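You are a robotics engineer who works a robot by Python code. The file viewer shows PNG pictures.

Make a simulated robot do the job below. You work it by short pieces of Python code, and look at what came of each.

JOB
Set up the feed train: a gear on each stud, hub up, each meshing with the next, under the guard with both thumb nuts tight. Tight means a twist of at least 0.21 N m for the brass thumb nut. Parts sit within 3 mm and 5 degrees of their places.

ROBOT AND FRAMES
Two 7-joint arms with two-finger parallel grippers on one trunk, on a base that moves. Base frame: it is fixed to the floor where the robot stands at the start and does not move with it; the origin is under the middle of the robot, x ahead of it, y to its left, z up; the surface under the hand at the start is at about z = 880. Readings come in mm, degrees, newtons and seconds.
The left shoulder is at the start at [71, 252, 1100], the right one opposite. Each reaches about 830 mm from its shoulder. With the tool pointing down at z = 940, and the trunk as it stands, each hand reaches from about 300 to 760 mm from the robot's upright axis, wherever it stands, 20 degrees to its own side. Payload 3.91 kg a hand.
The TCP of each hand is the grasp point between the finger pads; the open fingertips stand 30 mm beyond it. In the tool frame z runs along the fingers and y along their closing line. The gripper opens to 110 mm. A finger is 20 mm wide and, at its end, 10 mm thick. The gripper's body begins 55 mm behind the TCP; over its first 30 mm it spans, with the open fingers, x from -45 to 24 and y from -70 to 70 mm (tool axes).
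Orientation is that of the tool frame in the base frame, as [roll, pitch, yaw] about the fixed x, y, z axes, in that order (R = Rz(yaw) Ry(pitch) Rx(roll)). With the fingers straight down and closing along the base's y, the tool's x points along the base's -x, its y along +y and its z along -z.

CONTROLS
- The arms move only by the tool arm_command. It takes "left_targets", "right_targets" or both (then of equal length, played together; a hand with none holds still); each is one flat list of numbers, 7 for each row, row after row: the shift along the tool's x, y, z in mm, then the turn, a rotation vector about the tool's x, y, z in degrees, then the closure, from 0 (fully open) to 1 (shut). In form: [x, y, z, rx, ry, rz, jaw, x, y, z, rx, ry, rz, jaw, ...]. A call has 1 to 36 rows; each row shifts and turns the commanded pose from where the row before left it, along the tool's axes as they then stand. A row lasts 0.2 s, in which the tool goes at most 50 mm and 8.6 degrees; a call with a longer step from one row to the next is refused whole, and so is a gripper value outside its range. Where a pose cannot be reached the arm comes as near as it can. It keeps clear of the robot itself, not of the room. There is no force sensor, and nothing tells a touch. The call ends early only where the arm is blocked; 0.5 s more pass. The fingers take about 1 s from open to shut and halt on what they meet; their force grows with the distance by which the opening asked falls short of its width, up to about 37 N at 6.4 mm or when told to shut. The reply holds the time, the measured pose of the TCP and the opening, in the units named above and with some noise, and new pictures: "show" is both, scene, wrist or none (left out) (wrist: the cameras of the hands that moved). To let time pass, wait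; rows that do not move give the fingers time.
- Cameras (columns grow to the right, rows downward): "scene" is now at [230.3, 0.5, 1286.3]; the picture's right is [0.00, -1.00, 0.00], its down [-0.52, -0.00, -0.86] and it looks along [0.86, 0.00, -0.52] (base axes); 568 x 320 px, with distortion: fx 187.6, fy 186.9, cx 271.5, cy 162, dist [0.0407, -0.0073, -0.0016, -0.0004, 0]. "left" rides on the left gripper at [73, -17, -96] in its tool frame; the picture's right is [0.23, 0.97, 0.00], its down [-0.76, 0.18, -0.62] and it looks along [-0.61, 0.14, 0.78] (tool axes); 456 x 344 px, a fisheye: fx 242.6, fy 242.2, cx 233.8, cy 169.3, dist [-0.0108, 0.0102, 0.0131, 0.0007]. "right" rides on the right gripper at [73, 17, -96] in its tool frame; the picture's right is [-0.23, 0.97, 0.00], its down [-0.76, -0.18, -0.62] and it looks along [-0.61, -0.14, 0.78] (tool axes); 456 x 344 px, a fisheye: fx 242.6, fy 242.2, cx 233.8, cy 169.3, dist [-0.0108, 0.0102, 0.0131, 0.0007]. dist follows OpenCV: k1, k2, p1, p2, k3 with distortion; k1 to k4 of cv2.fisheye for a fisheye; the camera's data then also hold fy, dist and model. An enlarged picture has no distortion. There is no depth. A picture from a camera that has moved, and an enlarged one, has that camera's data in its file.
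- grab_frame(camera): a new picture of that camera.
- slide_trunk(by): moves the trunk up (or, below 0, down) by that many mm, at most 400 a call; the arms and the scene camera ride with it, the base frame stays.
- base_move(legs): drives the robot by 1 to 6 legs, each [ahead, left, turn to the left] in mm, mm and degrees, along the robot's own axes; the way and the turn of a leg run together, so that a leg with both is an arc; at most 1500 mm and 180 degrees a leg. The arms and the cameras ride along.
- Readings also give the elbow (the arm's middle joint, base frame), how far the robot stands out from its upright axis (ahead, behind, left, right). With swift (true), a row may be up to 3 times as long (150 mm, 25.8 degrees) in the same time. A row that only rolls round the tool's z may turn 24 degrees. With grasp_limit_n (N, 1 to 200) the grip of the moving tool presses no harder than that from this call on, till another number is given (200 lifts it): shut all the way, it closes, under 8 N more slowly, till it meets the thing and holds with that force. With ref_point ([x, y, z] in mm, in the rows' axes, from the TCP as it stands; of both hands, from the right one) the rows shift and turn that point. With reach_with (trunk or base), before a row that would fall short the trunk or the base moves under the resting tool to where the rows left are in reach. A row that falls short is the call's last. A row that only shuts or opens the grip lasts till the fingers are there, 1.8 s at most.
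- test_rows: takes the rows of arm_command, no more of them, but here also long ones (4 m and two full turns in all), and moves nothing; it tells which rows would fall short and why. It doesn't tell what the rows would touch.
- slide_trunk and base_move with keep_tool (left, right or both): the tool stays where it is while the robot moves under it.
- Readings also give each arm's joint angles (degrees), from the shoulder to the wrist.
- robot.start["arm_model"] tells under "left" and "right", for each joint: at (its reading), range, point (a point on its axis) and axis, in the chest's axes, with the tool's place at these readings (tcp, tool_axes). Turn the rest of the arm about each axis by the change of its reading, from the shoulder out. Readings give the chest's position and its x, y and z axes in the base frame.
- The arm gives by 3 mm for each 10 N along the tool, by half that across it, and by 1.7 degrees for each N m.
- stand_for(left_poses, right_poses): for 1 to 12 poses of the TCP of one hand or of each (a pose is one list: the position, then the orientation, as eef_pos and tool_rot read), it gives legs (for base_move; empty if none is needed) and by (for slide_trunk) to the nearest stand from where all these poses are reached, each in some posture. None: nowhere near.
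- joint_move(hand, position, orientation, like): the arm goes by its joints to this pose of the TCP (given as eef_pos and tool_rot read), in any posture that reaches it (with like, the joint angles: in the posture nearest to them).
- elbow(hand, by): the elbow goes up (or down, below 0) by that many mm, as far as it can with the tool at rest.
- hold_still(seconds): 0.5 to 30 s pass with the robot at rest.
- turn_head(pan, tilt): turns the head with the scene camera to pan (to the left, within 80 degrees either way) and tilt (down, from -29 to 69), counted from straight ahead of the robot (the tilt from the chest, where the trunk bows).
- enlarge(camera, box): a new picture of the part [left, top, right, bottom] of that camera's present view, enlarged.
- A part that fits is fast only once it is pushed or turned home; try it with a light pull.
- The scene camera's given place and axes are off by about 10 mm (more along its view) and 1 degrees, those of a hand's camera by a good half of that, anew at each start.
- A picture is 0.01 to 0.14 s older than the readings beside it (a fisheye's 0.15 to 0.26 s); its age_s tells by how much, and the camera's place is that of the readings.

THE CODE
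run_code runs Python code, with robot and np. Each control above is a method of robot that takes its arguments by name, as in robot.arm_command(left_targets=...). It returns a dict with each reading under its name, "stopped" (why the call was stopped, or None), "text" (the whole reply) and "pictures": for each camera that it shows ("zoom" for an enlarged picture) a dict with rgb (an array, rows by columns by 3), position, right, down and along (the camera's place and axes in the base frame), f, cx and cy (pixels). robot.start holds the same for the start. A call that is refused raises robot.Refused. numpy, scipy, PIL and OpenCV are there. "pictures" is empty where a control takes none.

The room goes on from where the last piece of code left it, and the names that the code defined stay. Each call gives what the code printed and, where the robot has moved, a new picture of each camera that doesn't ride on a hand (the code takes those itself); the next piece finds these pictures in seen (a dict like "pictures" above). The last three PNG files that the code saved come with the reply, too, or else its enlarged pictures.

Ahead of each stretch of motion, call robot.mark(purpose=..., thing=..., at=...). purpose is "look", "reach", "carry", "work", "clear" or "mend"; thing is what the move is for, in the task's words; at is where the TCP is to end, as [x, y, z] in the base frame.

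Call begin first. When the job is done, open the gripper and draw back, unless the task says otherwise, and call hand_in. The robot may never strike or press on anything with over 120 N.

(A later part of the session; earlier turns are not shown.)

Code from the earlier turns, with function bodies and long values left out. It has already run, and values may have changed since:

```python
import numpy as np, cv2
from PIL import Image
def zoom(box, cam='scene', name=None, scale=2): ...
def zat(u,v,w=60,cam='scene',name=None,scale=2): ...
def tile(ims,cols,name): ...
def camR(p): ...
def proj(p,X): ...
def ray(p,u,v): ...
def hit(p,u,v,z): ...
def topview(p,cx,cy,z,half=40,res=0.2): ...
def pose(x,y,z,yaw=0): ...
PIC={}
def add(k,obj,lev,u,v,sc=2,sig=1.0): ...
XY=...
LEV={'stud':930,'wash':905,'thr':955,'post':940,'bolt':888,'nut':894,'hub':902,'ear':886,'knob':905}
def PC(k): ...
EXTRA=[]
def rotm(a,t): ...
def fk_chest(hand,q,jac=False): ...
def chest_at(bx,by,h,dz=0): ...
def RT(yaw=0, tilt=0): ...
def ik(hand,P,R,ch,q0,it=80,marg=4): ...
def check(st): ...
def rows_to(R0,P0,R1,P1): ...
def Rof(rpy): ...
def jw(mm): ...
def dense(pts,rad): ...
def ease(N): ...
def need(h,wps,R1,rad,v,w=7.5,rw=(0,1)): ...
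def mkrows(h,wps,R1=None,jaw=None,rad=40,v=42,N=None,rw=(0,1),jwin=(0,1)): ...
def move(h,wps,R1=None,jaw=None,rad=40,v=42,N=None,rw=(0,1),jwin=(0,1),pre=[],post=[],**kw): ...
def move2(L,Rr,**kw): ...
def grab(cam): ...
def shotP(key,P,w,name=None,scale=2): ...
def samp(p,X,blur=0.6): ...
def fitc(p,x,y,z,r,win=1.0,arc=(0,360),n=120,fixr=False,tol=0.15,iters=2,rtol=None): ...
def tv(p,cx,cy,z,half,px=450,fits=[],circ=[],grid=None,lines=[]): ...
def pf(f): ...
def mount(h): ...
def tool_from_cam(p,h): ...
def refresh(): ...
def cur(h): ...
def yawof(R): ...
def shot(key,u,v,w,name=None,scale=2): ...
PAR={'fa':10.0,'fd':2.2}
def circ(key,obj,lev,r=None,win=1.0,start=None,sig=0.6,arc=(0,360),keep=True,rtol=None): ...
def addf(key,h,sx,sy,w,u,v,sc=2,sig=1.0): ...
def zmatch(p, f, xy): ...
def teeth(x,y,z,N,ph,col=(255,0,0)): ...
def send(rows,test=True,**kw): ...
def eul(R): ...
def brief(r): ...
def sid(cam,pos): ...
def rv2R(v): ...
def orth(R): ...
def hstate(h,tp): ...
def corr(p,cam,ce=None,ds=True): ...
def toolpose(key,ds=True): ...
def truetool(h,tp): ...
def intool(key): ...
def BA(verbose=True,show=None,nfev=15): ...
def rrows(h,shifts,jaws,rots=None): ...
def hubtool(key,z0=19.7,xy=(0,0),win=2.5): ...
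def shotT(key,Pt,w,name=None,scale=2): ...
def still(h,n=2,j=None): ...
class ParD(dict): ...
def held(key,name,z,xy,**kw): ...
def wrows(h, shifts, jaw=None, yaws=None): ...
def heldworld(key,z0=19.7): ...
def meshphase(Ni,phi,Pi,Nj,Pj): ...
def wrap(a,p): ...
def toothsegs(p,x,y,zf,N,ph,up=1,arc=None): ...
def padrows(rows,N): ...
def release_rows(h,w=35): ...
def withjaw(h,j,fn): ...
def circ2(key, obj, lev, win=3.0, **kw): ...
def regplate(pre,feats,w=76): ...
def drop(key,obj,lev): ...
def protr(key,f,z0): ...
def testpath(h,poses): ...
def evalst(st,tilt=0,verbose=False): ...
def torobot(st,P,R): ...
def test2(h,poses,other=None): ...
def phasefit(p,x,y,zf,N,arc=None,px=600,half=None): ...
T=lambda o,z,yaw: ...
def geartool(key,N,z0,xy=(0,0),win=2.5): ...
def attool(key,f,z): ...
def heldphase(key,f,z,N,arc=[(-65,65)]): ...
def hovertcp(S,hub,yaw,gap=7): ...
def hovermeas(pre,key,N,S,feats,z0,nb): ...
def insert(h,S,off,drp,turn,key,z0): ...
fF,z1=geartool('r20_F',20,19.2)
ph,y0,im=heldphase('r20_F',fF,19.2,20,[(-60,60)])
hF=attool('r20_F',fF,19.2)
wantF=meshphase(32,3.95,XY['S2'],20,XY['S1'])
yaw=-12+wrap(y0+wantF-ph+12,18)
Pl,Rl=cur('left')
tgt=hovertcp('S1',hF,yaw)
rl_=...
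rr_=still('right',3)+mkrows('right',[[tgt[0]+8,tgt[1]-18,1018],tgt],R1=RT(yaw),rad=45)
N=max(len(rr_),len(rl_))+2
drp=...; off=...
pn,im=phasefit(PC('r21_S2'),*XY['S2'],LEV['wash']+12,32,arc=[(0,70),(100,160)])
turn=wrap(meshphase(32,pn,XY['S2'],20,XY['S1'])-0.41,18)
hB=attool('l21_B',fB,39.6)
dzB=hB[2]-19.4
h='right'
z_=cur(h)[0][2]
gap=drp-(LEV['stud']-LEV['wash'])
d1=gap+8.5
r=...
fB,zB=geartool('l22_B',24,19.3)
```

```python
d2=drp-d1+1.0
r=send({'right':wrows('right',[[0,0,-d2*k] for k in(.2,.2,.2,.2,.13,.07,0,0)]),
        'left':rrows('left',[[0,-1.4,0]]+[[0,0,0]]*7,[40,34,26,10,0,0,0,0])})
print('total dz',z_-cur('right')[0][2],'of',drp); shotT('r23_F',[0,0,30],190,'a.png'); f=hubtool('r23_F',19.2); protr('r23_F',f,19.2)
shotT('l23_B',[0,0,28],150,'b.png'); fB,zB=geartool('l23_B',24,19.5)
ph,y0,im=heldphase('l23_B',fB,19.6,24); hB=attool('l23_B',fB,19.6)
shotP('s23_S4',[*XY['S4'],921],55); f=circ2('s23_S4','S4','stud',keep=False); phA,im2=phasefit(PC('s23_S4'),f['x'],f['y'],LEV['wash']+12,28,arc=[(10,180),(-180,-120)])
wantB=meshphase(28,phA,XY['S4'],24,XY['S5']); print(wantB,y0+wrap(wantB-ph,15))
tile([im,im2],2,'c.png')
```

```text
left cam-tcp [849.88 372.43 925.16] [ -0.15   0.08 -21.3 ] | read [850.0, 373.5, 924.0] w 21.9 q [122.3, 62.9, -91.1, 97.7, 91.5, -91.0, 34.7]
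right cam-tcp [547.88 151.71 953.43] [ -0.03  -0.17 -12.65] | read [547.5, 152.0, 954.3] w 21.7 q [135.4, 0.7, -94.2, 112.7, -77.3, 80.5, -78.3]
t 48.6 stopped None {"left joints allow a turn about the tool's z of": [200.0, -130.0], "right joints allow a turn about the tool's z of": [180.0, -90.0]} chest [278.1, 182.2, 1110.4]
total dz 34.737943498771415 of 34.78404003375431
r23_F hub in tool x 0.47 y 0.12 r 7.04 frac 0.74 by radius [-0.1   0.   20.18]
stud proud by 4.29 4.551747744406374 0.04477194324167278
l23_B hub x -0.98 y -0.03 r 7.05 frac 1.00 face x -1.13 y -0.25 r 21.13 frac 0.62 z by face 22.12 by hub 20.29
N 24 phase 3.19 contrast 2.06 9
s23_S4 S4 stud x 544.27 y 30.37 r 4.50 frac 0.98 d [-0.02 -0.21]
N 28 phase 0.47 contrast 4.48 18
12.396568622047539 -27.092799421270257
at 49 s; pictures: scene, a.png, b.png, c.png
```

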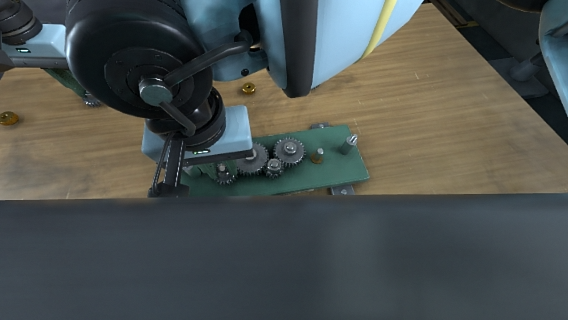

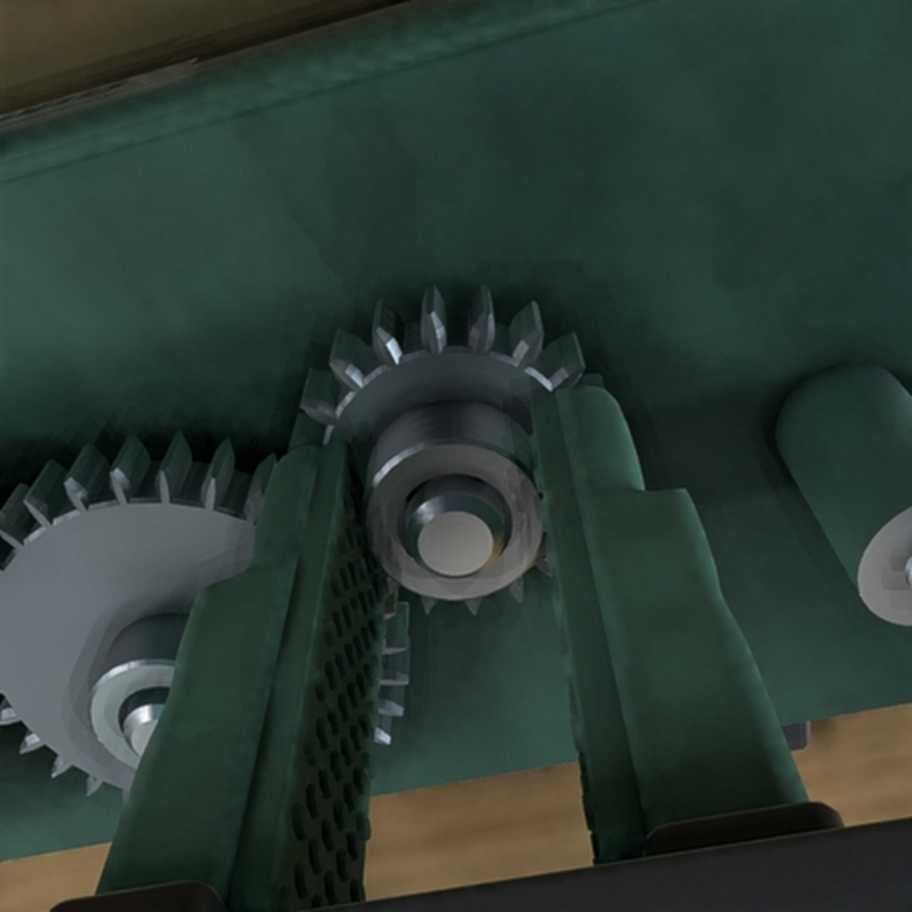

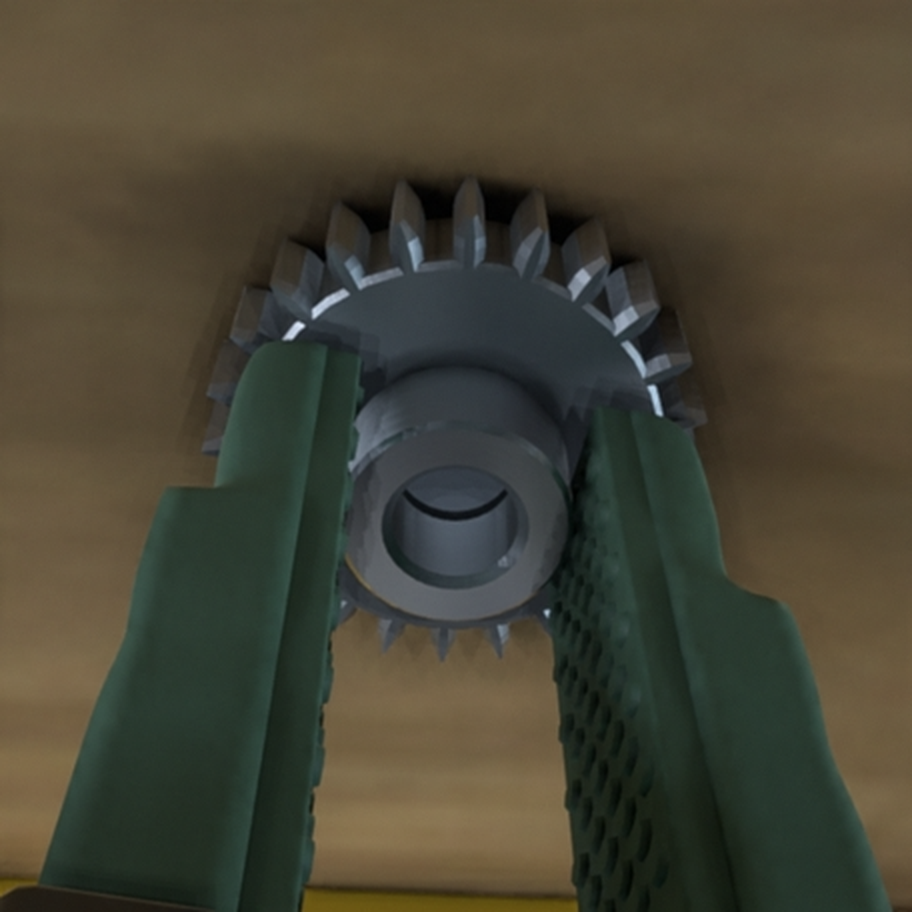

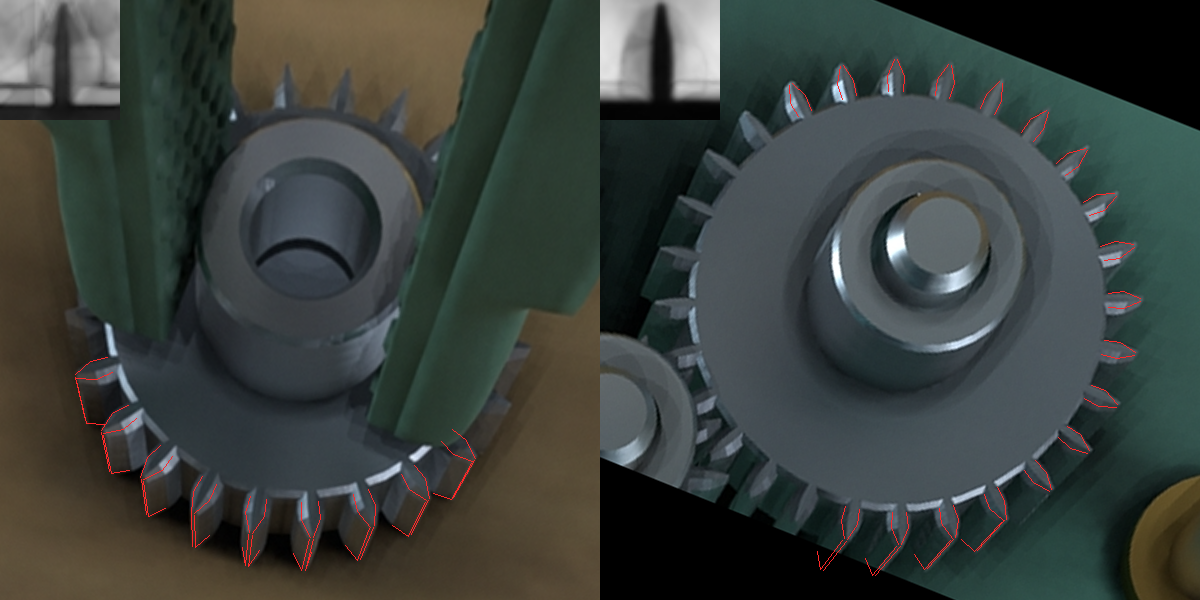

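```python
robot.mark(purpose='clear',thing='20-tooth gear',at=[690,-220,1020])
r=send({'right':release_rows('right')})
yaw=-12+wrap(y0+wantB-ph+12,15); tgt=hovertcp('S5',hB,yaw); Pl,Rl=cur('left'); P,R=cur('right')
rr_=mkrows('right',[[P[0],P[1],1020],[690,-220,1020]],R1=RT(-21),jaw=jw(60),rad=25,jwin=(0.2,0.9),rw=(0.2,1))
rl_=still('left',2)+mkrows('left',[[Pl[0],Pl[1],1015],[tgt[0]+14,tgt[1]+16,1015],tgt],R1=RT(yaw),rad=50)
N=max(len(rr_),len(rl_))+2; print(len(rr_),len(rl_),yaw)
robot.mark(purpose='carry',thing='24-tooth gear to the last stud',at=list(tgt))
r=send({'left':padrows(rl_,N),'right':padrows(rr_,N)})
if r:
    pl=grab('left'); Image.fromarray(cv2.resize(pl['rgb'],None,fx=2,fy=2)).save('c.png')
    shotT('l24_B',[0,0,28],140)
```

```text
left cam-tcp [849.9  372.43 925.18] [ -0.16   0.06 -21.29] | read [850.0, 373.5, 924.0] w 21.9 q [122.3, 62.9, -91.1, 97.7, 91.5, -91.0, 34.7]
right cam-tcp [547.02 151.76 951.69] [  0.03   0.16 -12.72] | read [545.7, 152.6, 951.8] w 35.0 q [135.1, 0.7, -94.2, 112.6, -77.1, 80.4, -78.5]
t 49.2 stopped None {"right joints allow a turn about the tool's z of": [180.0, -90.0]} chest [277.9, 182.4, 1110.3]
13 19 -12.092799421270255
left cam-tcp [514.9  -14.69 986.58] [  0.31   0.09 -11.75] | read [516.6, -15.2, 985.4] w 21.9 q [133.9, -2.7, -89.1, 101.2, 104.1, -87.8, 113.1]
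right cam-tcp [ 692.23 -219.97 1022.67] [ -0.06  -0.12 -20.98] | read [689.8, -218.8, 1021.3] w 60.1 q [134.3, 35.9, -93.6, 81.3, -79.1, 96.6, -134.7]
t 53.7 stopped None {"left joints allow a turn about the tool's z of": [280.0, -60.0], "right joints allow a turn about the tool's z of": [310.0, -30.0]} chest [278.0, 182.3, 1110.4]
at 54 s; pictures: scene, c.png
```

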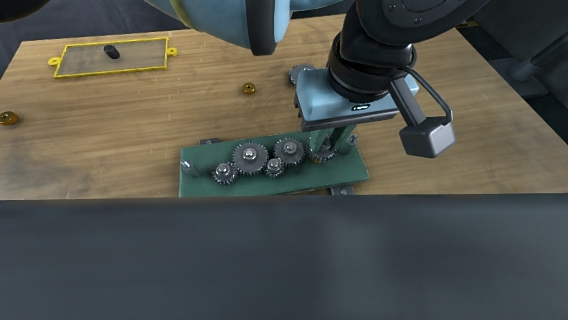

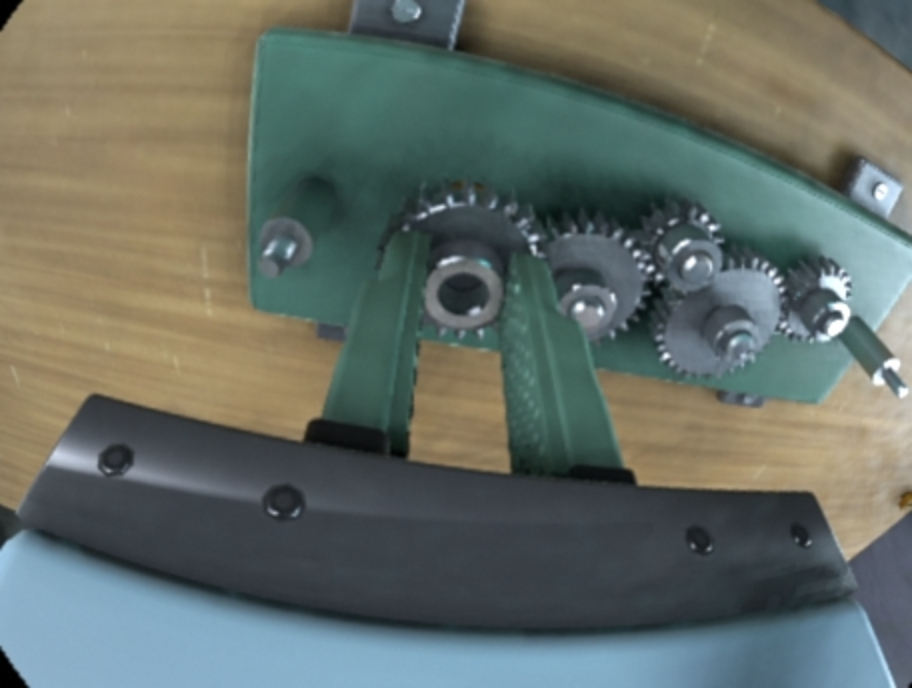

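```python
off,drp,turns=hovermeas('l24','l24_B',24,'S5',{'S2':['stud'],'S3':['stud'],'S4':['stud'],'PL':['post'],'PR':['post','thr']},19.6,[('S4',28,[(-10,130)])])
```

```text
l24_S2 S2 stud x 557.35 y 102.91 r 4.47 frac 0.82 d [-1.63  0.73]
l24_S3 S3 stud x 522.32 y 69.86 r 4.50 frac 0.89 d [-1.4   0.37]
l24_S4 S4 stud x 543.39 y 30.90 r 4.54 frac 0.88 d [-0.9   0.33]
l24_PL PL post x 567.98 y 204.52 r 9.20 frac 0.88 d [-2.51  1.26]
l24_PR PR post x 511.32 y -71.36 r 9.06 frac 0.88 d [-0.15 -0.64]
l24_PR PR thr x 511.37 y -71.39 r 3.01 frac 0.99 d [-0.11 -0.68]
resid [('S2', 'stud', array([-0.09, -0.05])), ('S3', 'stud', array([0.01, 0.01])), ('S4', 'stud', array([0.03, 0.  ])), ('PL', 'post', array([-0.09,  0.  ])), ('PR', 'post', array([ 0.03, -0.01])), ('PR', 'thr', array([ 0.  , -0.02]))]
l24_B hub x -1.14 y -0.01 r 7.02 frac 0.98 face x -0.86 y -0.05 r 21.61 frac 0.68 z by face 19.43 by hub 20.86
N 24 phase 12.21 contrast 2.92 8
N 28 phase 2.07 contrast 1.34 3
offset [-0.42  1.17] descent 32.1613530222329 turns [np.float64(-1.672134809018111)] tool [  0.38   0.08 -12.15]
at 54 s; pictures: a.png, b.png
```

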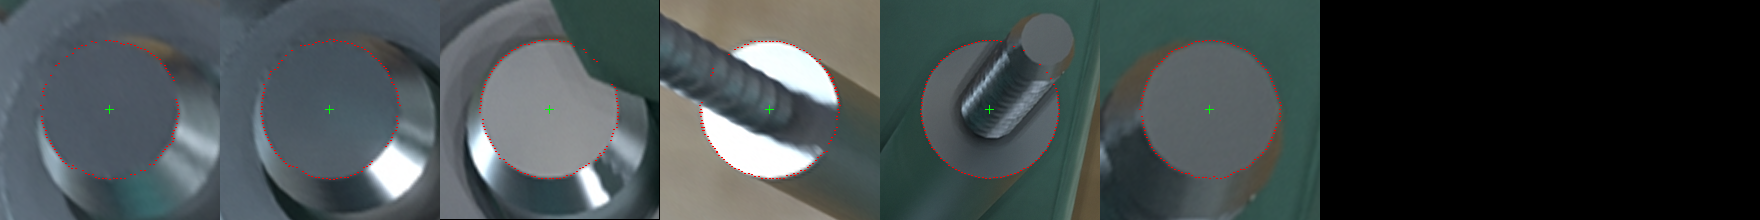

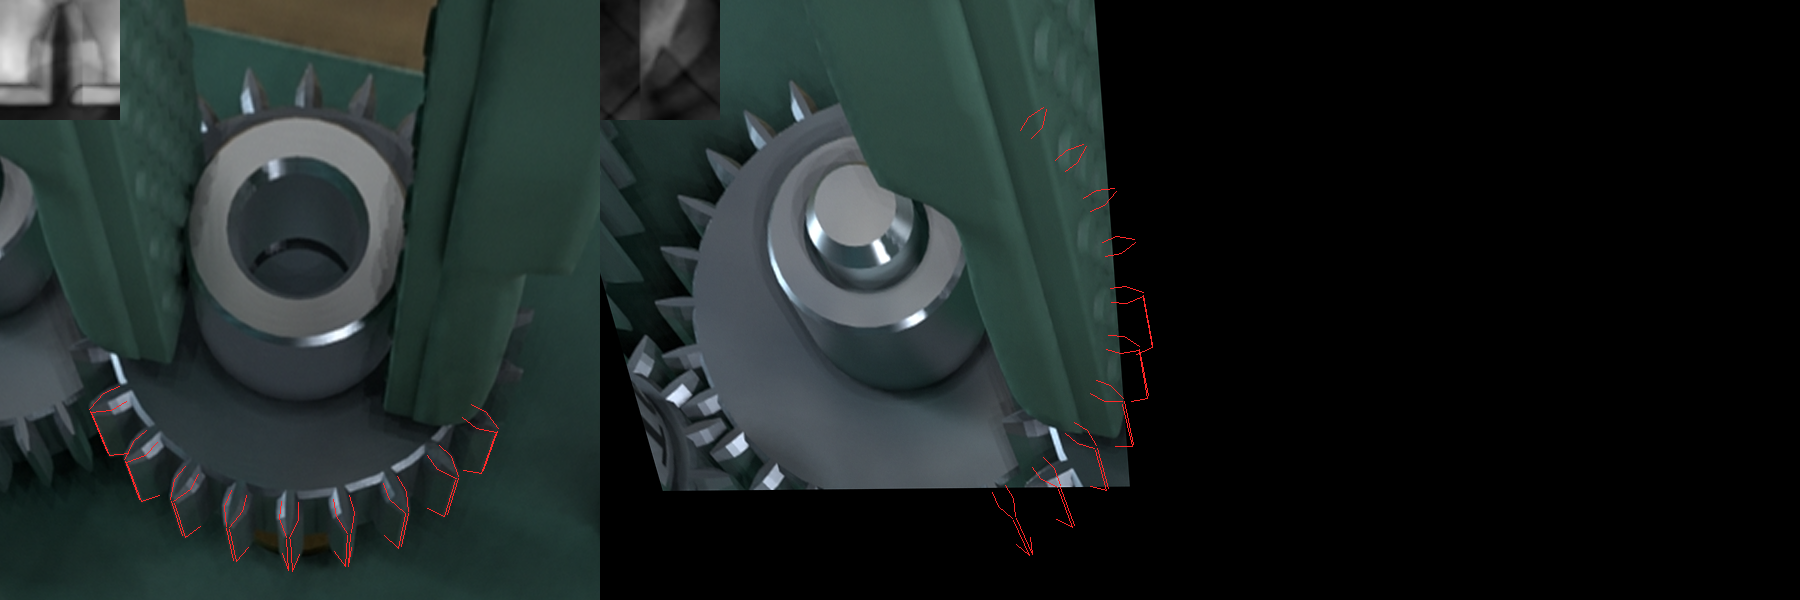

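```python
shotP('l24_S4w',[*XY['S4'],920],110)
pn,im=phasefit(PC('l24_S4w'),*XY['S4'],LEV['wash']+12,28,arc=[(-60,0),(-180,-110)])
turn=wrap(meshphase(28,pn,XY['S4'],24,XY['S5'])-12.21,15); print(turn); assert abs(turn)<1.0
robot.mark(purpose='carry',thing='24-tooth gear onto the last stud',at=[*XY['S5'],954])
def insert(h,S,off,drp,turn,key,z0):
    z_=cur(h)[0][2]; gap=drp-(LEV['stud']-LEV['wash']); d1=gap+8.5
    r=send({h:wrows(h,[[off[0],off[1],-0.3*(gap-1)],[0,0,-0.7*(gap-1)],[0,0,-3],[0,0,-3.25],[0,0,-3.25],[0,0,0]],yaws=[turn,0,0,0,0,0])})
    dz=z_-cur(h)[0][2]; shotT(key+'a',[0,0,28],150); f=hubtool(key+'a',z0); print('dz',dz,'of',d1)
    if dz<d1-2.2 or r['stopped']: print('NOT IN'); Image.fromarray(PIC[key+'a']['rgb']).save('a.png'); return False
    d2=drp-d1+1.0
    r=send({h:wrows(h,[[0,0,-d2*k] for k in(.2,.2,.2,.2,.13,.07,0,0)])})
    print('total dz',z_-cur(h)[0][2],'of',drp); shotT(key+'b',[0,0,30],190,'a.png'); f=hubtool(key+'b',z0); protr(key+'b',f,z0); return True
insert('left','S5',off,drp,turn,'l25_B',19.6)
```

```text
N 28 phase 0.50 contrast 3.89 10
0.16049889418420804
left cam-tcp [515.27 -12.94 973.92] [  0.37  -0.01 -11.69] | read [514.0, -13.7, 972.7] w 21.9 q [132.8, -2.7, -90.2, 102.0, 102.8, -86.9, 113.7]
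right cam-tcp [ 692.23 -219.98 1022.78] [ -0.05  -0.13 -21.  ] | read [689.8, -218.9, 1021.4] w 60.1 q [134.3, 35.9, -93.6, 81.3, -79.1, 96.6, -134.7]
t 54.9 stopped None {"left joints allow a turn about the tool's z of": [280.0, -60.0]} chest [278.0, 182.3, 1110.3]
l25_Ba hub in tool x -1.15 y -0.01 r 7.00 frac 0.92 by radius [-2.19  0.23 21.22]
dz 12.660954241666673 of 12.54900952067544
left cam-tcp [514.61 -12.17 955.2 ] [  0.39   0.09 -11.77] | read [516.9, -12.9, 952.5] w 21.9 q [131.0, -2.8, -91.9, 102.5, 100.7, -85.4, 114.0]
right cam-tcp [ 691.97 -219.61 1023.01] [ -0.06  -0.15 -20.99] | read [689.5, -218.5, 1021.6] w 60.1 q [134.3, 35.9, -93.6, 81.3, -79.1, 96.6, -134.7]
t 56.6 stopped None {"left joints allow a turn about the tool's z of": [280.0, -60.0]} chest [277.7, 182.7, 1110.4]
total dz 31.38558100064654 of 32.1613530222329
l25_Bb hub in tool x -1.19 y -0.03 r 6.99 frac 0.84 by radius [-2.36  0.24 21.43]
stud proud by 3.51 4.639696543153375 0.10648000527905653
at 57 s; pictures: scene, a.png
```

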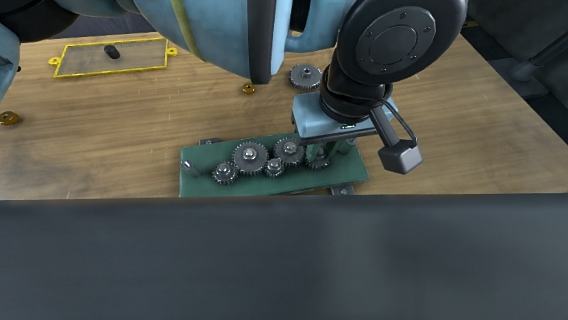

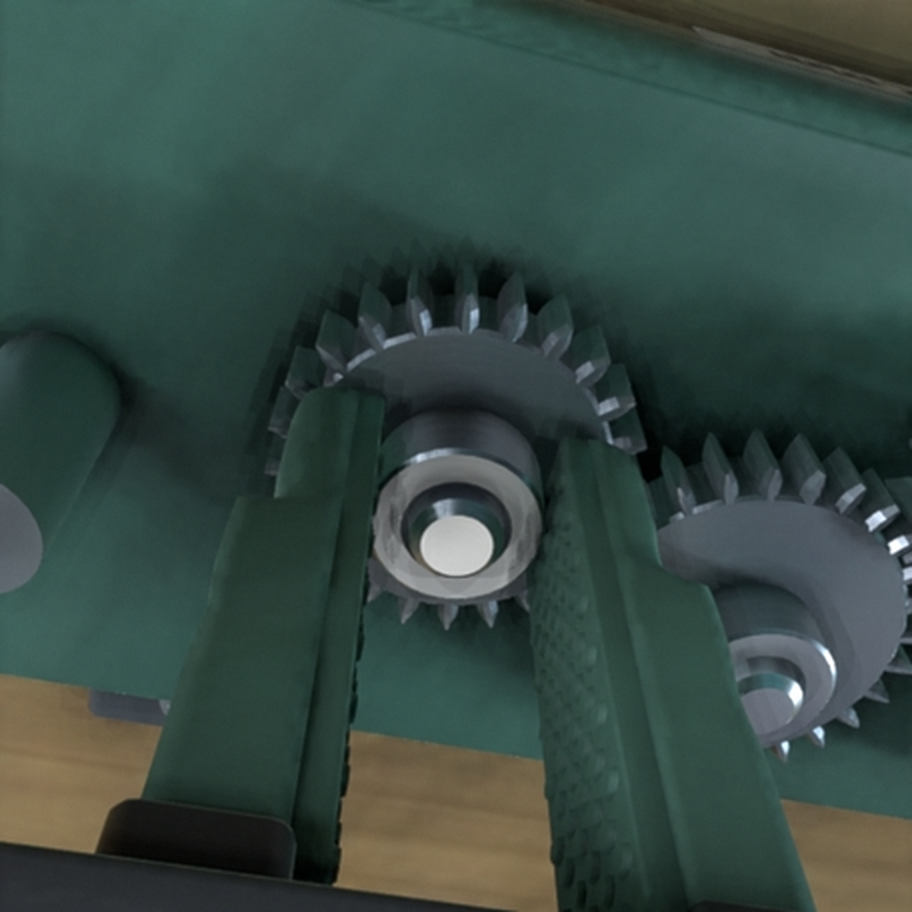

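```python
shotP('s26_GK',[*XY['GK'],897],45); shotP('s26_GL',[*XY['GL'],886],45); shotP('s26_GR',[*XY['GR'],886],45); shotP('s26_C',[*XY['D'],903],55); shotP('s26_PL',[*XY['PL'],955],55)
circ2('s26_C','D','hub'); circ2('s26_PL','PL','thr')
gc=(XY['GL']+XY['GR'])/2
ims=[tv(PC('s26_GK'),*gc,908,30,600,grid=5),tv(PC('s26_GL'),*XY['GL'],LEV['ear'],22,600,grid=5),tv(PC('s26_GR'),*XY['GR'],LEV['ear'],22,600,grid=5)]
tile(ims,3,'a.png'); print(gc,LEV)
```

```text
s26_C D hub x 739.15 y -103.99 r 7.13 frac 0.88 d [ 0.17 -0.17]
s26_PL PL thr x 570.54 y 203.54 r 2.94 frac 0.98 d [0.21 0.29]
[983.56 325.5 ] {'stud': np.float64(938.223266491632), 'wash': np.float64(910.1109229900745), 'thr': np.float64(960.2813284369776), 'post': np.float64(944.2498614583857), 'bolt': np.float64(891.181741212283), 'nut': np.float64(894.5591949487151), 'hub': np.float64(903.7360384786546), 'ear': np.float64(886.094081813641), 'knob': np.float64(908.2369765321611), 'face28': np.float64(891.6485354613317), 'E6': np.float64(967.6030040824513), 'A9': np.float64(969.538421539877), 'A9f': np.float64(957.5426023149877)}
at 57 s; pictures: a.png
```

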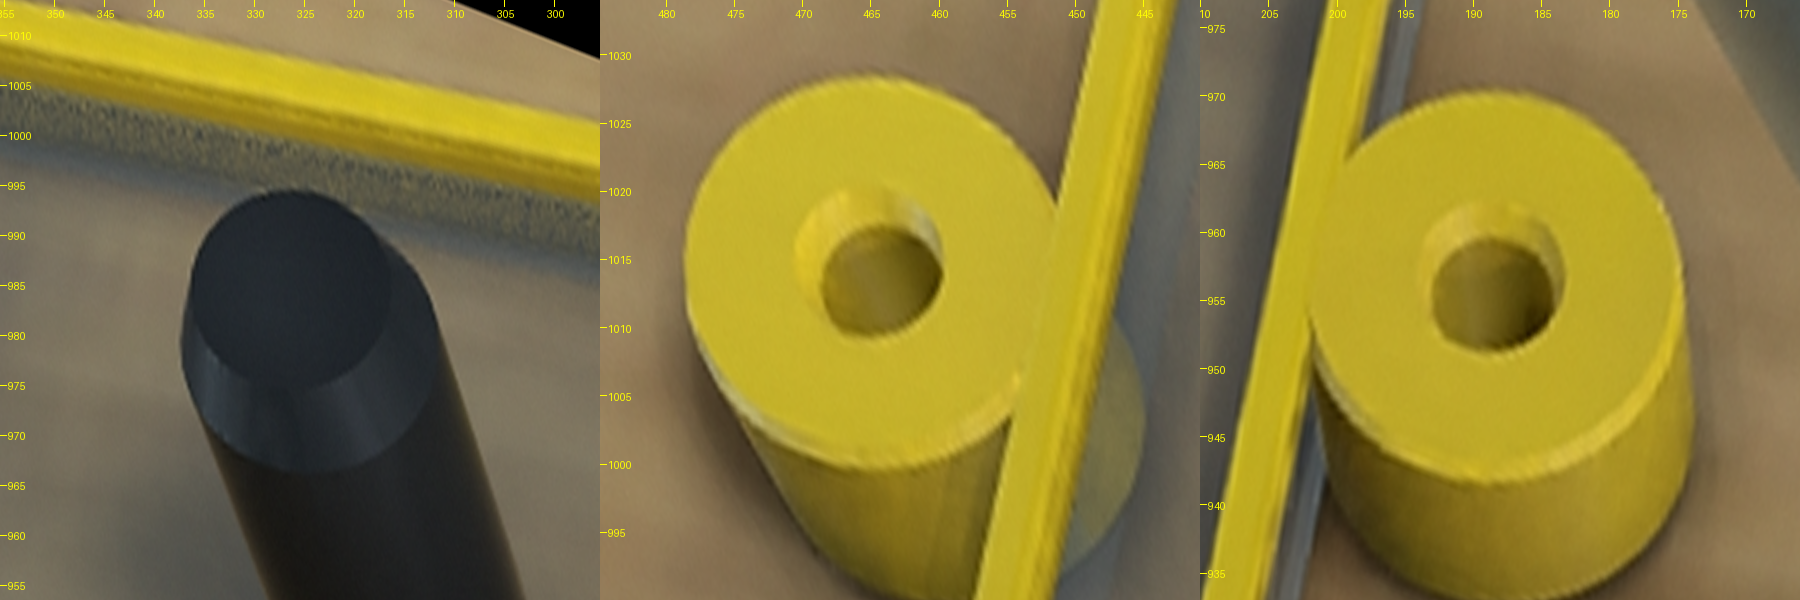

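```python
for k,o in(('s14_GL','GL'),('s14_GR','GR'),('l14_GL','GL'),('l14_GR','GR'),('s0_guard2','GL'),('s0_guard2','GR')): drop(k,o,'ear')
drop('s14_GK','GK','knob'); drop('s0_guard2','GK','knob')
PAR['r_ear']=13.4; PAR['r_knob']=9.9
def cs(key,o,lev,xy,**kw): return circ(key,o,lev,start=proj(PC(key),[*xy,LEV[lev]]),**kw)
F=[cs('s26_GL','GL','ear',(1015.2,465.2),win=0.8),cs('s26_GR','GR','ear',(957,188.5),win=0.8),cs('s26_GK','GK','knob',(984.6,326.4),win=0.8)]
F+=[circ2('l14_GR','GR','ear',win=4),circ2('l14_GL','GL','ear',win=5)]
EXTRA.append(lambda D,L,P:((D['GL']+D['GR'])/2-D['GK'])/0.3)
BA(show=['GL','GR','GK']); print(np.linalg.norm(XY['GL']-XY['GR']))
tile([f['im'] for f in F],5,'a.png')
def axyaw(a,b): d=np.asarray(a)-b; return np.degrees(np.arctan2(-d[0],d[1]))
yG=axyaw(XY['GL'],XY['GR']); yP=axyaw(XY['PL'],XY['PR']); print(yG,yP)
robot.mark(purpose='clear',thing='24-tooth gear',at=[*XY['S5'],954])
r=send({'left':release_rows('left')})
Pl,Rl=cur('left'); tgt=np.r_[XY['GK'],LEV['knob']+30+10]
robot.mark(purpose='reach',thing='guard, by its knob',at=list(tgt))
r=move('left',[[Pl[0],Pl[1],1012],[tgt[0]-5,tgt[1]-4,1012],tgt],R1=RT(yG),jaw=jw(64),rad=[25,50],jwin=(0.15,0.7),rw=(0.15,0.9),post=still('left',2,jw(64)))
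pl=grab('left'); Image.fromarray(cv2.resize(pl['rgb'],None,fx=2,fy=2)).save('b.png')
shotP('s27_train',[541,66,920],130,'c.png');
```

```text
s26_GL GL ear x 1014.98 y 465.17 r 13.52 frac 0.88 d [2.92 2.26]
s26_GR GR ear x 956.87 y 188.83 r 13.51 frac 0.82 d [1.81 0.74]
s26_GK GK knob x 984.06 y 326.25 r 9.97 frac 0.91 d [2.27 1.45]
l14_GR GR ear x 954.74 y 188.07 r 13.74 frac 0.68 d [-0.33 -0.02]
l14_GL GL ear x 1012.46 y 463.27 r 13.70 frac 0.79 d [0.39 0.36]
it 3 rms 0.36 0.52 0.84 big [(('s1_rf', 'E', 'hub'), array([2.4, 0.2]))] [(('l1_A', 'A1', 'hub'), np.float64(-2.2)), (('l1_A', 'A1', 'face28'), np.float64(-2.2))] [(('s1_A', 'left', 1, 1), array([-2.7, -0.4]))] [ 0.6 -0.  -0.1 -0.7 -0.3  0.9  0.  -0.   0.  -0.  -0.   0. ]
GL [1011.17  462.53]±1.5; GR [953.92 188.18]±1.1; GK [982.54 325.35]±1.3
stud 938.29±0.6; wash 910.16±0.6; thr 960.36±0.6; post 944.32±0.6; bolt 891.22±1.0; nut 894.43±0.7; hub 903.77±0.6; ear 886.97±1.0; knob 908.00±1.0; face28 891.68±0.6; E6 967.72±0.8; A9 969.60±0.8; A9f 957.60±0.8
fa 9.66; fd 0.90; r_hub 7.10; r_stud 4.50; r_wash 11.07; r_post 9.03; r_thr 2.99; r_nut 14.39; r_bolt 5.00; r_ear 13.58; r_knob 9.97; fz 29.83; r_face28 25.58; r_E6 7.10; r_A9 7.10; r_A9f 25.58
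scene [9.64 5.08 6.21 1.1  0.49 0.67] [0.66 0.67 0.71 0.08 0.07 0.06]
left [-0.16 -0.6   7.56  0.1   0.45  0.22] [0.22 0.37 0.57 0.09 0.07 0.07]
right [-1.1   4.22 12.15  0.32 -0.11  0.15] [0.21 0.39 0.56 0.11 0.08 0.08]
state offs rms [0.63 0.33 0.54 0.04 0.04 0.1 ]
280.2527650825917
-11.786556401176302 -12.150960240360519
left cam-tcp [515.86 -13.38 952.55] [  0.21   0.09 -11.69] | read [515.3, -14.7, 953.3] w 35.0 q [130.9, -2.8, -92.1, 102.5, 100.5, -85.3, 114.0]
right cam-tcp [ 692.15 -219.99 1022.79] [ -0.05  -0.14 -20.99] | read [689.7, -218.9, 1021.5] w 60.1 q [134.3, 35.9, -93.6, 81.3, -79.1, 96.6, -134.7]
t 57.3 stopped None {"left joints allow a turn about the tool's z of": [280.0, -60.0]} chest [277.9, 182.4, 1110.4]
left cam-tcp [982.5  325.24 950.64] [ -0.09  -0.36 -12.03] | read [982.1, 325.2, 949.9] w 63.9 q [124.2, 37.2, -91.7, 50.6, 92.1, -92.8, 22.6]
right cam-tcp [ 692.25 -220.08 1022.58] [ -0.05  -0.13 -20.99] | read [689.9, -218.9, 1021.3] w 60.1 q [134.3, 35.9, -93.7, 81.3, -79.2, 96.5, -134.8]
t 61.5 stopped None {"left joints allow a turn about the tool's z of": [190.0, -150.0]} chest [277.9, 182.4, 1110.7]
at 62 s; pictures: scene, a.png, b.png, c.png
```

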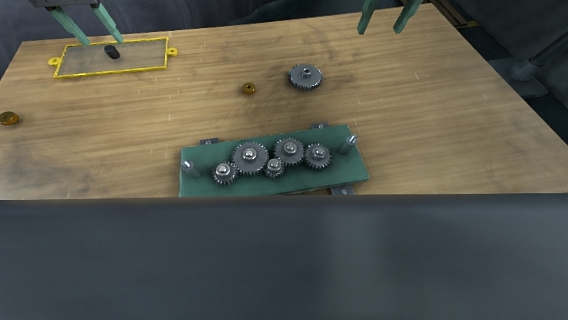

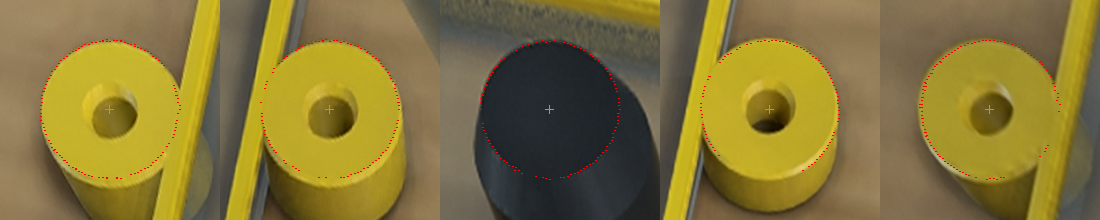

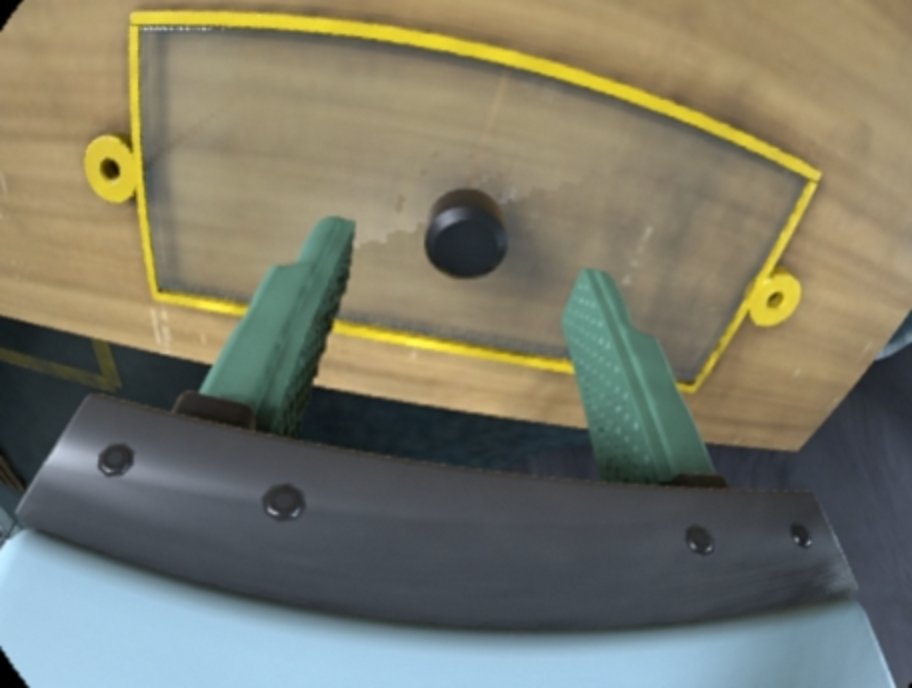

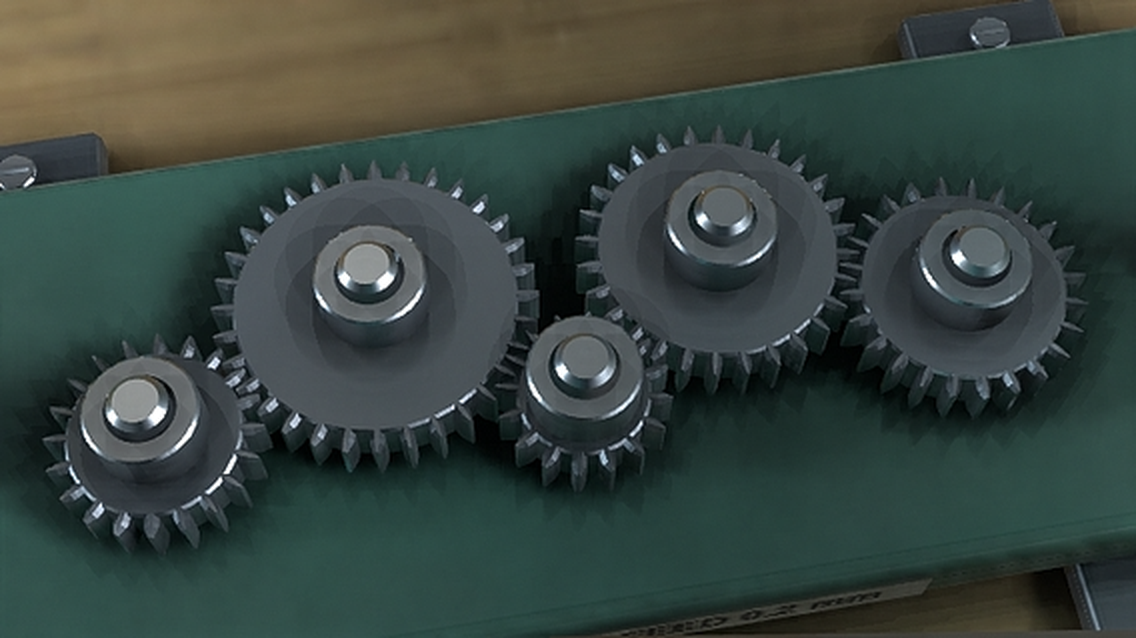

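```python
def seatcheck(pre):
    for S,N in(('S1',20),('S2',32),('S3',16),('S4',28),('S5',24)):
        k=pre+'_'+S; shotP(k,[*XY[S],925],55); p=PC(k); f=fitc(p,*XY[S],LEV['stud'],4.5,win=1.2,rtol=0.3)
        g=fitc(p,f['x'],f['y'],LEV['stud']-4,11.15,win=0.8,rtol=0.3); z,r_,e=zmatch(p,g,[f['x'],f['y']]); print(S,N,'hub top %.1f below stud top'%(LEV['stud']-z),round(r_,2),round(e,2))
seatcheck('s27')
F=regplate('l27',{'GL':['ear'],'GR':['ear'],'GK':['knob']},w=66)
BA(show=['GL','GR','GK']); print(np.linalg.norm(XY['GL']-XY['GR']))
P,R=toolpose('l27_GK'); kt=R.T@(np.r_[XY['GK'],LEV['knob']]-P); print('knob in tool',kt,'ears',[R.T@(np.r_[XY[o],LEV['ear']]-P) for o in('GL','GR')],eul(R),axyaw(XY['GL'],XY['GR']))
tile([f['im'] for f in F],5,'a.png')
Image.fromarray(tv(PC('l27_GK'),*XY['GK'],890,24,700,circ=[(*XY['GK'],890,13),(*XY['GK'],LEV['knob'],10)],grid=5)).save('b.png')
tile([PIC['l27_GL']['rgb'],PIC['l27_GR']['rgb']],2,'c.png')
```

```text
S1 20 hub top 3.9 below stud top 10.95 0.07
S2 32 hub top 3.9 below stud top 10.94 0.12
S3 16 hub top 4.1 below stud top 11.1 0.25
S4 28 hub top 4.0 below stud top 10.96 0.04
S5 24 hub top 3.9 below stud top 10.93 0.16
l27_GL GL ear x 1011.24 y 463.32 r 13.47 frac 0.88 d [0.08 0.8 ]
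l27_GR GR ear x 953.44 y 188.23 r 13.43 frac 0.99 d [-0.48  0.04]
l27_GK GK knob x 982.21 y 325.63 r 9.98 frac 1.00 d [-0.33  0.28]
it 3 rms 0.36 0.52 0.83 big [(('s1_rf', 'E', 'hub'), array([2.5, 0.2]))] [(('l1_A', 'A1', 'hub'), np.float64(-2.2)), (('l1_A', 'A1', 'face28'), np.float64(-2.2))] [(('s1_A', 'left', 1, 1), array([-2.7, -0.4]))] [ 0.6  0.1 -0.1 -0.7 -0.3  0.9  0.  -0.   0.  -0.   0.4  0.2]
GL [1010.99  462.65]±0.9; GR [953.59 188.31]±0.7; GK [982.17 325.42]±0.7
stud 938.27±0.6; wash 910.14±0.6; thr 960.34±0.6; post 944.31±0.6; bolt 891.21±1.0; nut 894.42±0.7; hub 903.78±0.6; ear 887.35±0.8; knob 908.40±0.8; face28 891.69±0.6; E6 967.68±0.8; A9 969.60±0.8; A9f 957.60±0.8
fa 9.66; fd 0.90; r_hub 7.10; r_stud 4.50; r_wash 11.07; r_post 9.03; r_thr 2.99; r_nut 14.39; r_bolt 5.00; r_ear 13.50; r_knob 9.95; fz 29.83; r_face28 25.58; r_E6 7.10; r_A9 7.10; r_A9f 25.58
scene [9.83 5.16 6.2  1.11 0.46 0.66] [0.6  0.65 0.69 0.08 0.06 0.06]
left [-0.21 -0.6   7.57  0.1   0.47  0.21] [0.2  0.37 0.57 0.09 0.06 0.06]
right [-1.11  4.21 12.14  0.31 -0.1   0.15] [0.21 0.39 0.56 0.11 0.08 0.07]
state offs rms [0.61 0.33 0.53 0.04 0.04 0.09]
280.2834726054039
knob in tool [ 0.85  0.33 42.21] ears [array([  1.37, 140.6 ,  62.94]), array([   0.38, -139.68,   63.56])] [ -0.13  -0.36 -12.02] -11.817297839393806
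at 62 s; pictures: a.png, b.png, c.png
```

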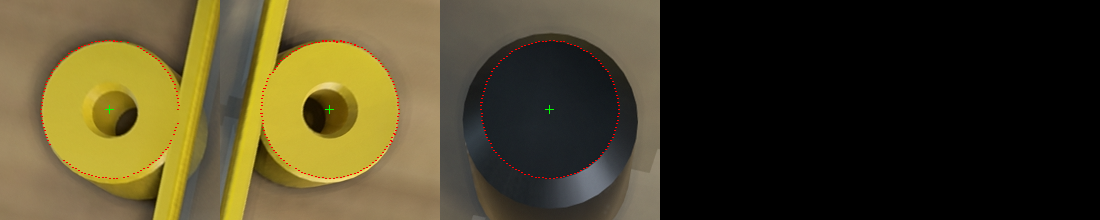

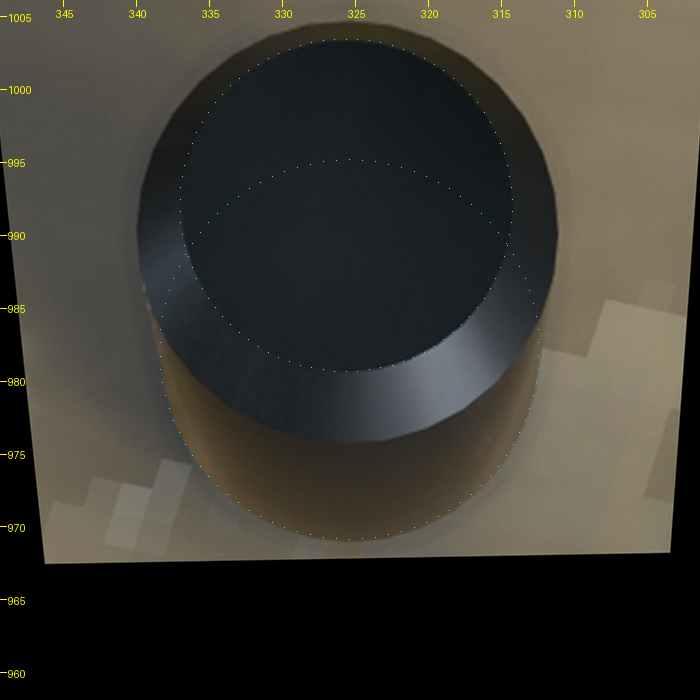

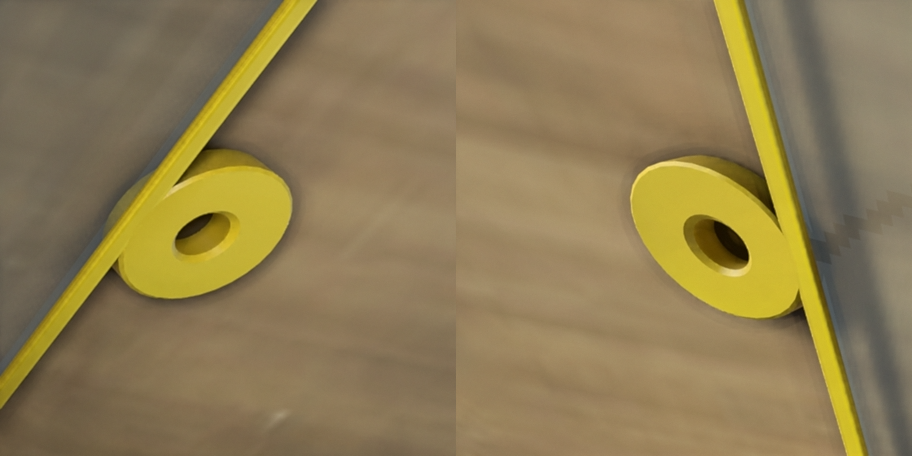

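```python
P,R=toolpose('l27_GK'); dP=P-cur('left')[0]
tgt=np.r_[XY['GK'],LEV['knob']+14.1]-dP
robot.mark(purpose='reach',thing='guard, by its knob',at=list(tgt))
r=move('left',[tgt],R1=RT(-11.82),jaw=jw(42),N=4,post=still('left',2,jw(42)))
def knobtool(key,z0):
    q=intool(key); f=fitc(q,0,0,z0,PAR['r_knob'],win=2.5,rtol=0.4,tol=0.1); c=q['position']; print('knob',pf(f),'z by r %.2f'%(c[2]+(z0-c[2])*PAR['r_knob']/f['r'])); return f
shotT('l28_K',[0,0,20],150,'a.png'); f=knobtool('l28_K',14.1)
if f['frac']>0.8 and np.hypot(f['x'],f['y'])<2.5:
    r=send({'left':rrows('left',[[f['x'],f['y'],0],[0,0,0],[0,0,0],[0,0,0]],[34,26,0,0])})
    shotT('l29_K',[0,0,20],150,'a.png'); f=knobtool('l29_K',14.1)
```

```text
left cam-tcp [981.96 324.42 922.15] [ -0.02   0.04 -11.63] | read [983.6, 325.6, 920.6] w 42.3 q [121.3, 37.5, -91.4, 51.1, 91.3, -90.5, 23.1]
right cam-tcp [ 692.33 -220.08 1022.58] [ -0.05  -0.13 -20.99] | read [689.9, -218.9, 1021.2] w 60.1 q [134.3, 35.9, -93.7, 81.3, -79.2, 96.5, -134.8]
t 62.8 stopped None {"left joints allow a turn about the tool's z of": [190.0, -150.0]} chest [277.9, 182.4, 1110.7]
knob x -0.28 y -0.17 r 9.99 frac 0.97 z by r 13.77
left cam-tcp [981.85 324.29 922.44] [ -0.04   0.04 -11.63] | read [983.6, 325.5, 920.9] w 24.8 q [121.3, 37.5, -91.3, 51.1, 91.3, -90.5, 23.1]
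right cam-tcp [ 692.24 -220.08 1022.58] [ -0.05  -0.13 -20.99] | read [689.9, -218.9, 1021.2] w 60.1 q [134.3, 35.9, -93.7, 81.3, -79.2, 96.5, -134.8]
t 64.4 stopped None {"left joints allow a turn about the tool's z of": [190.0, -150.0]} chest [277.9, 182.4, 1110.7]
knob x -0.13 y 0.17 r 9.95 frac 0.93 z by r 14.10
at 64 s; pictures: scene, a.png
```

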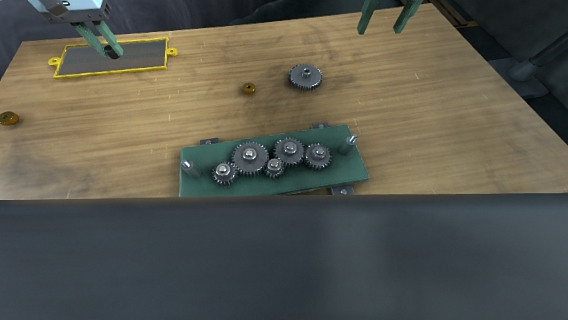

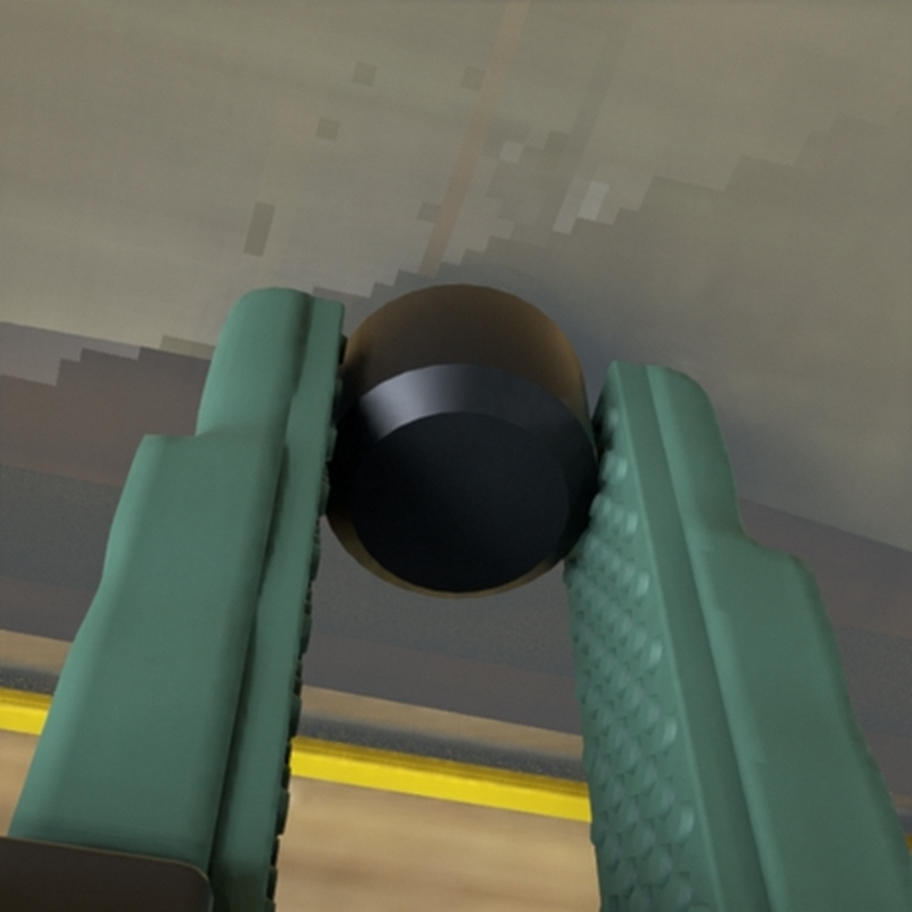

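```python
def earstool(pre,z0,guess=None):
    out={};ims=[]
    for o,s in(('GL',1),('GR',-1)):
        g=np.array([0,140*s,z0]) if guess is None else guess[o]
        k=pre+'_'+o; shotT(k,g,70); q=intool(k); f=fitc(q,g[0],g[1],z0,13.5,win=2.5,rtol=0.5,tol=0.15); out[o]=np.array([f['x'],f['y'],z0]); print(o,pf(f))
        ims.append(tv(q,f['x'],f['y'],z0,22,400,[f]))
    return out,ims
E_,ims=earstool('l29',35.15); print(E_,np.linalg.norm(E_['GL']-E_['GR']))
d=E_['GL']-E_['GR']; yt=np.degrees(np.arctan2(d[0],d[1])); print('guard yaw rel. tool',yt)
yaw=yP-yt; mid=(E_['GL']+E_['GR'])/2
tgt=np.r_[(XY['PL']+XY['PR'])/2,LEV['thr']+7+7.6]-RT(yaw)@mid; Pl,Rl=cur('left'); print(tgt,yaw)
robot.mark(purpose='carry',thing='guard onto its two posts',at=list(tgt))
r=move('left',[[Pl[0],Pl[1],1030],[tgt[0]+20,tgt[1]+12,1030],tgt],R1=RT(yaw),rad=[60,40],v=38,post=still('left'))
pl=grab('left'); Image.fromarray(cv2.resize(pl['rgb'],None,fx=2,fy=2)).save('a.png')
E2,ims2=earstool('l30',35.15,E_); tile(ims+ims2,4,'b.png'); tile([PIC['l30_GL']['rgb'],PIC['l30_GR']['rgb']],2,'c.png')
```

```text
GL x -0.64 y 141.05 r 13.52 frac 0.94
GR x 0.17 y -140.18 r 13.41 frac 0.99
{'GL': array([ -0.64, 141.05,  35.15]), 'GR': array([   0.17, -140.18,   35.15])} 281.23406641817724
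guard yaw rel. tool -0.16506868004112907
[ 540.59   65.89 1010.09] -11.98589156031939
left cam-tcp [ 540.73   66.16 1010.25] [  0.     0.12 -11.57] | read [541.1, 66.9, 1007.9] w 24.8 q [137.0, 12.1, -87.3, 115.9, 107.9, -88.3, 113.4]
right cam-tcp [ 692.32 -219.97 1022.47] [ -0.06  -0.12 -20.98] | read [689.9, -218.8, 1021.1] w 60.1 q [135.4, 35.8, -95.0, 81.3, -78.3, 95.9, -134.9]
t 68.5 stopped None {"left joints allow a turn about the tool's z of": [290.0, -70.0]} chest [278.7, 183.5, 1109.1]
GL x -0.65 y 140.94 r 13.50 frac 0.94
GR x 0.50 y -139.56 r 13.93 frac 0.81
at 69 s; pictures: scene, a.png, b.png, c.png
```

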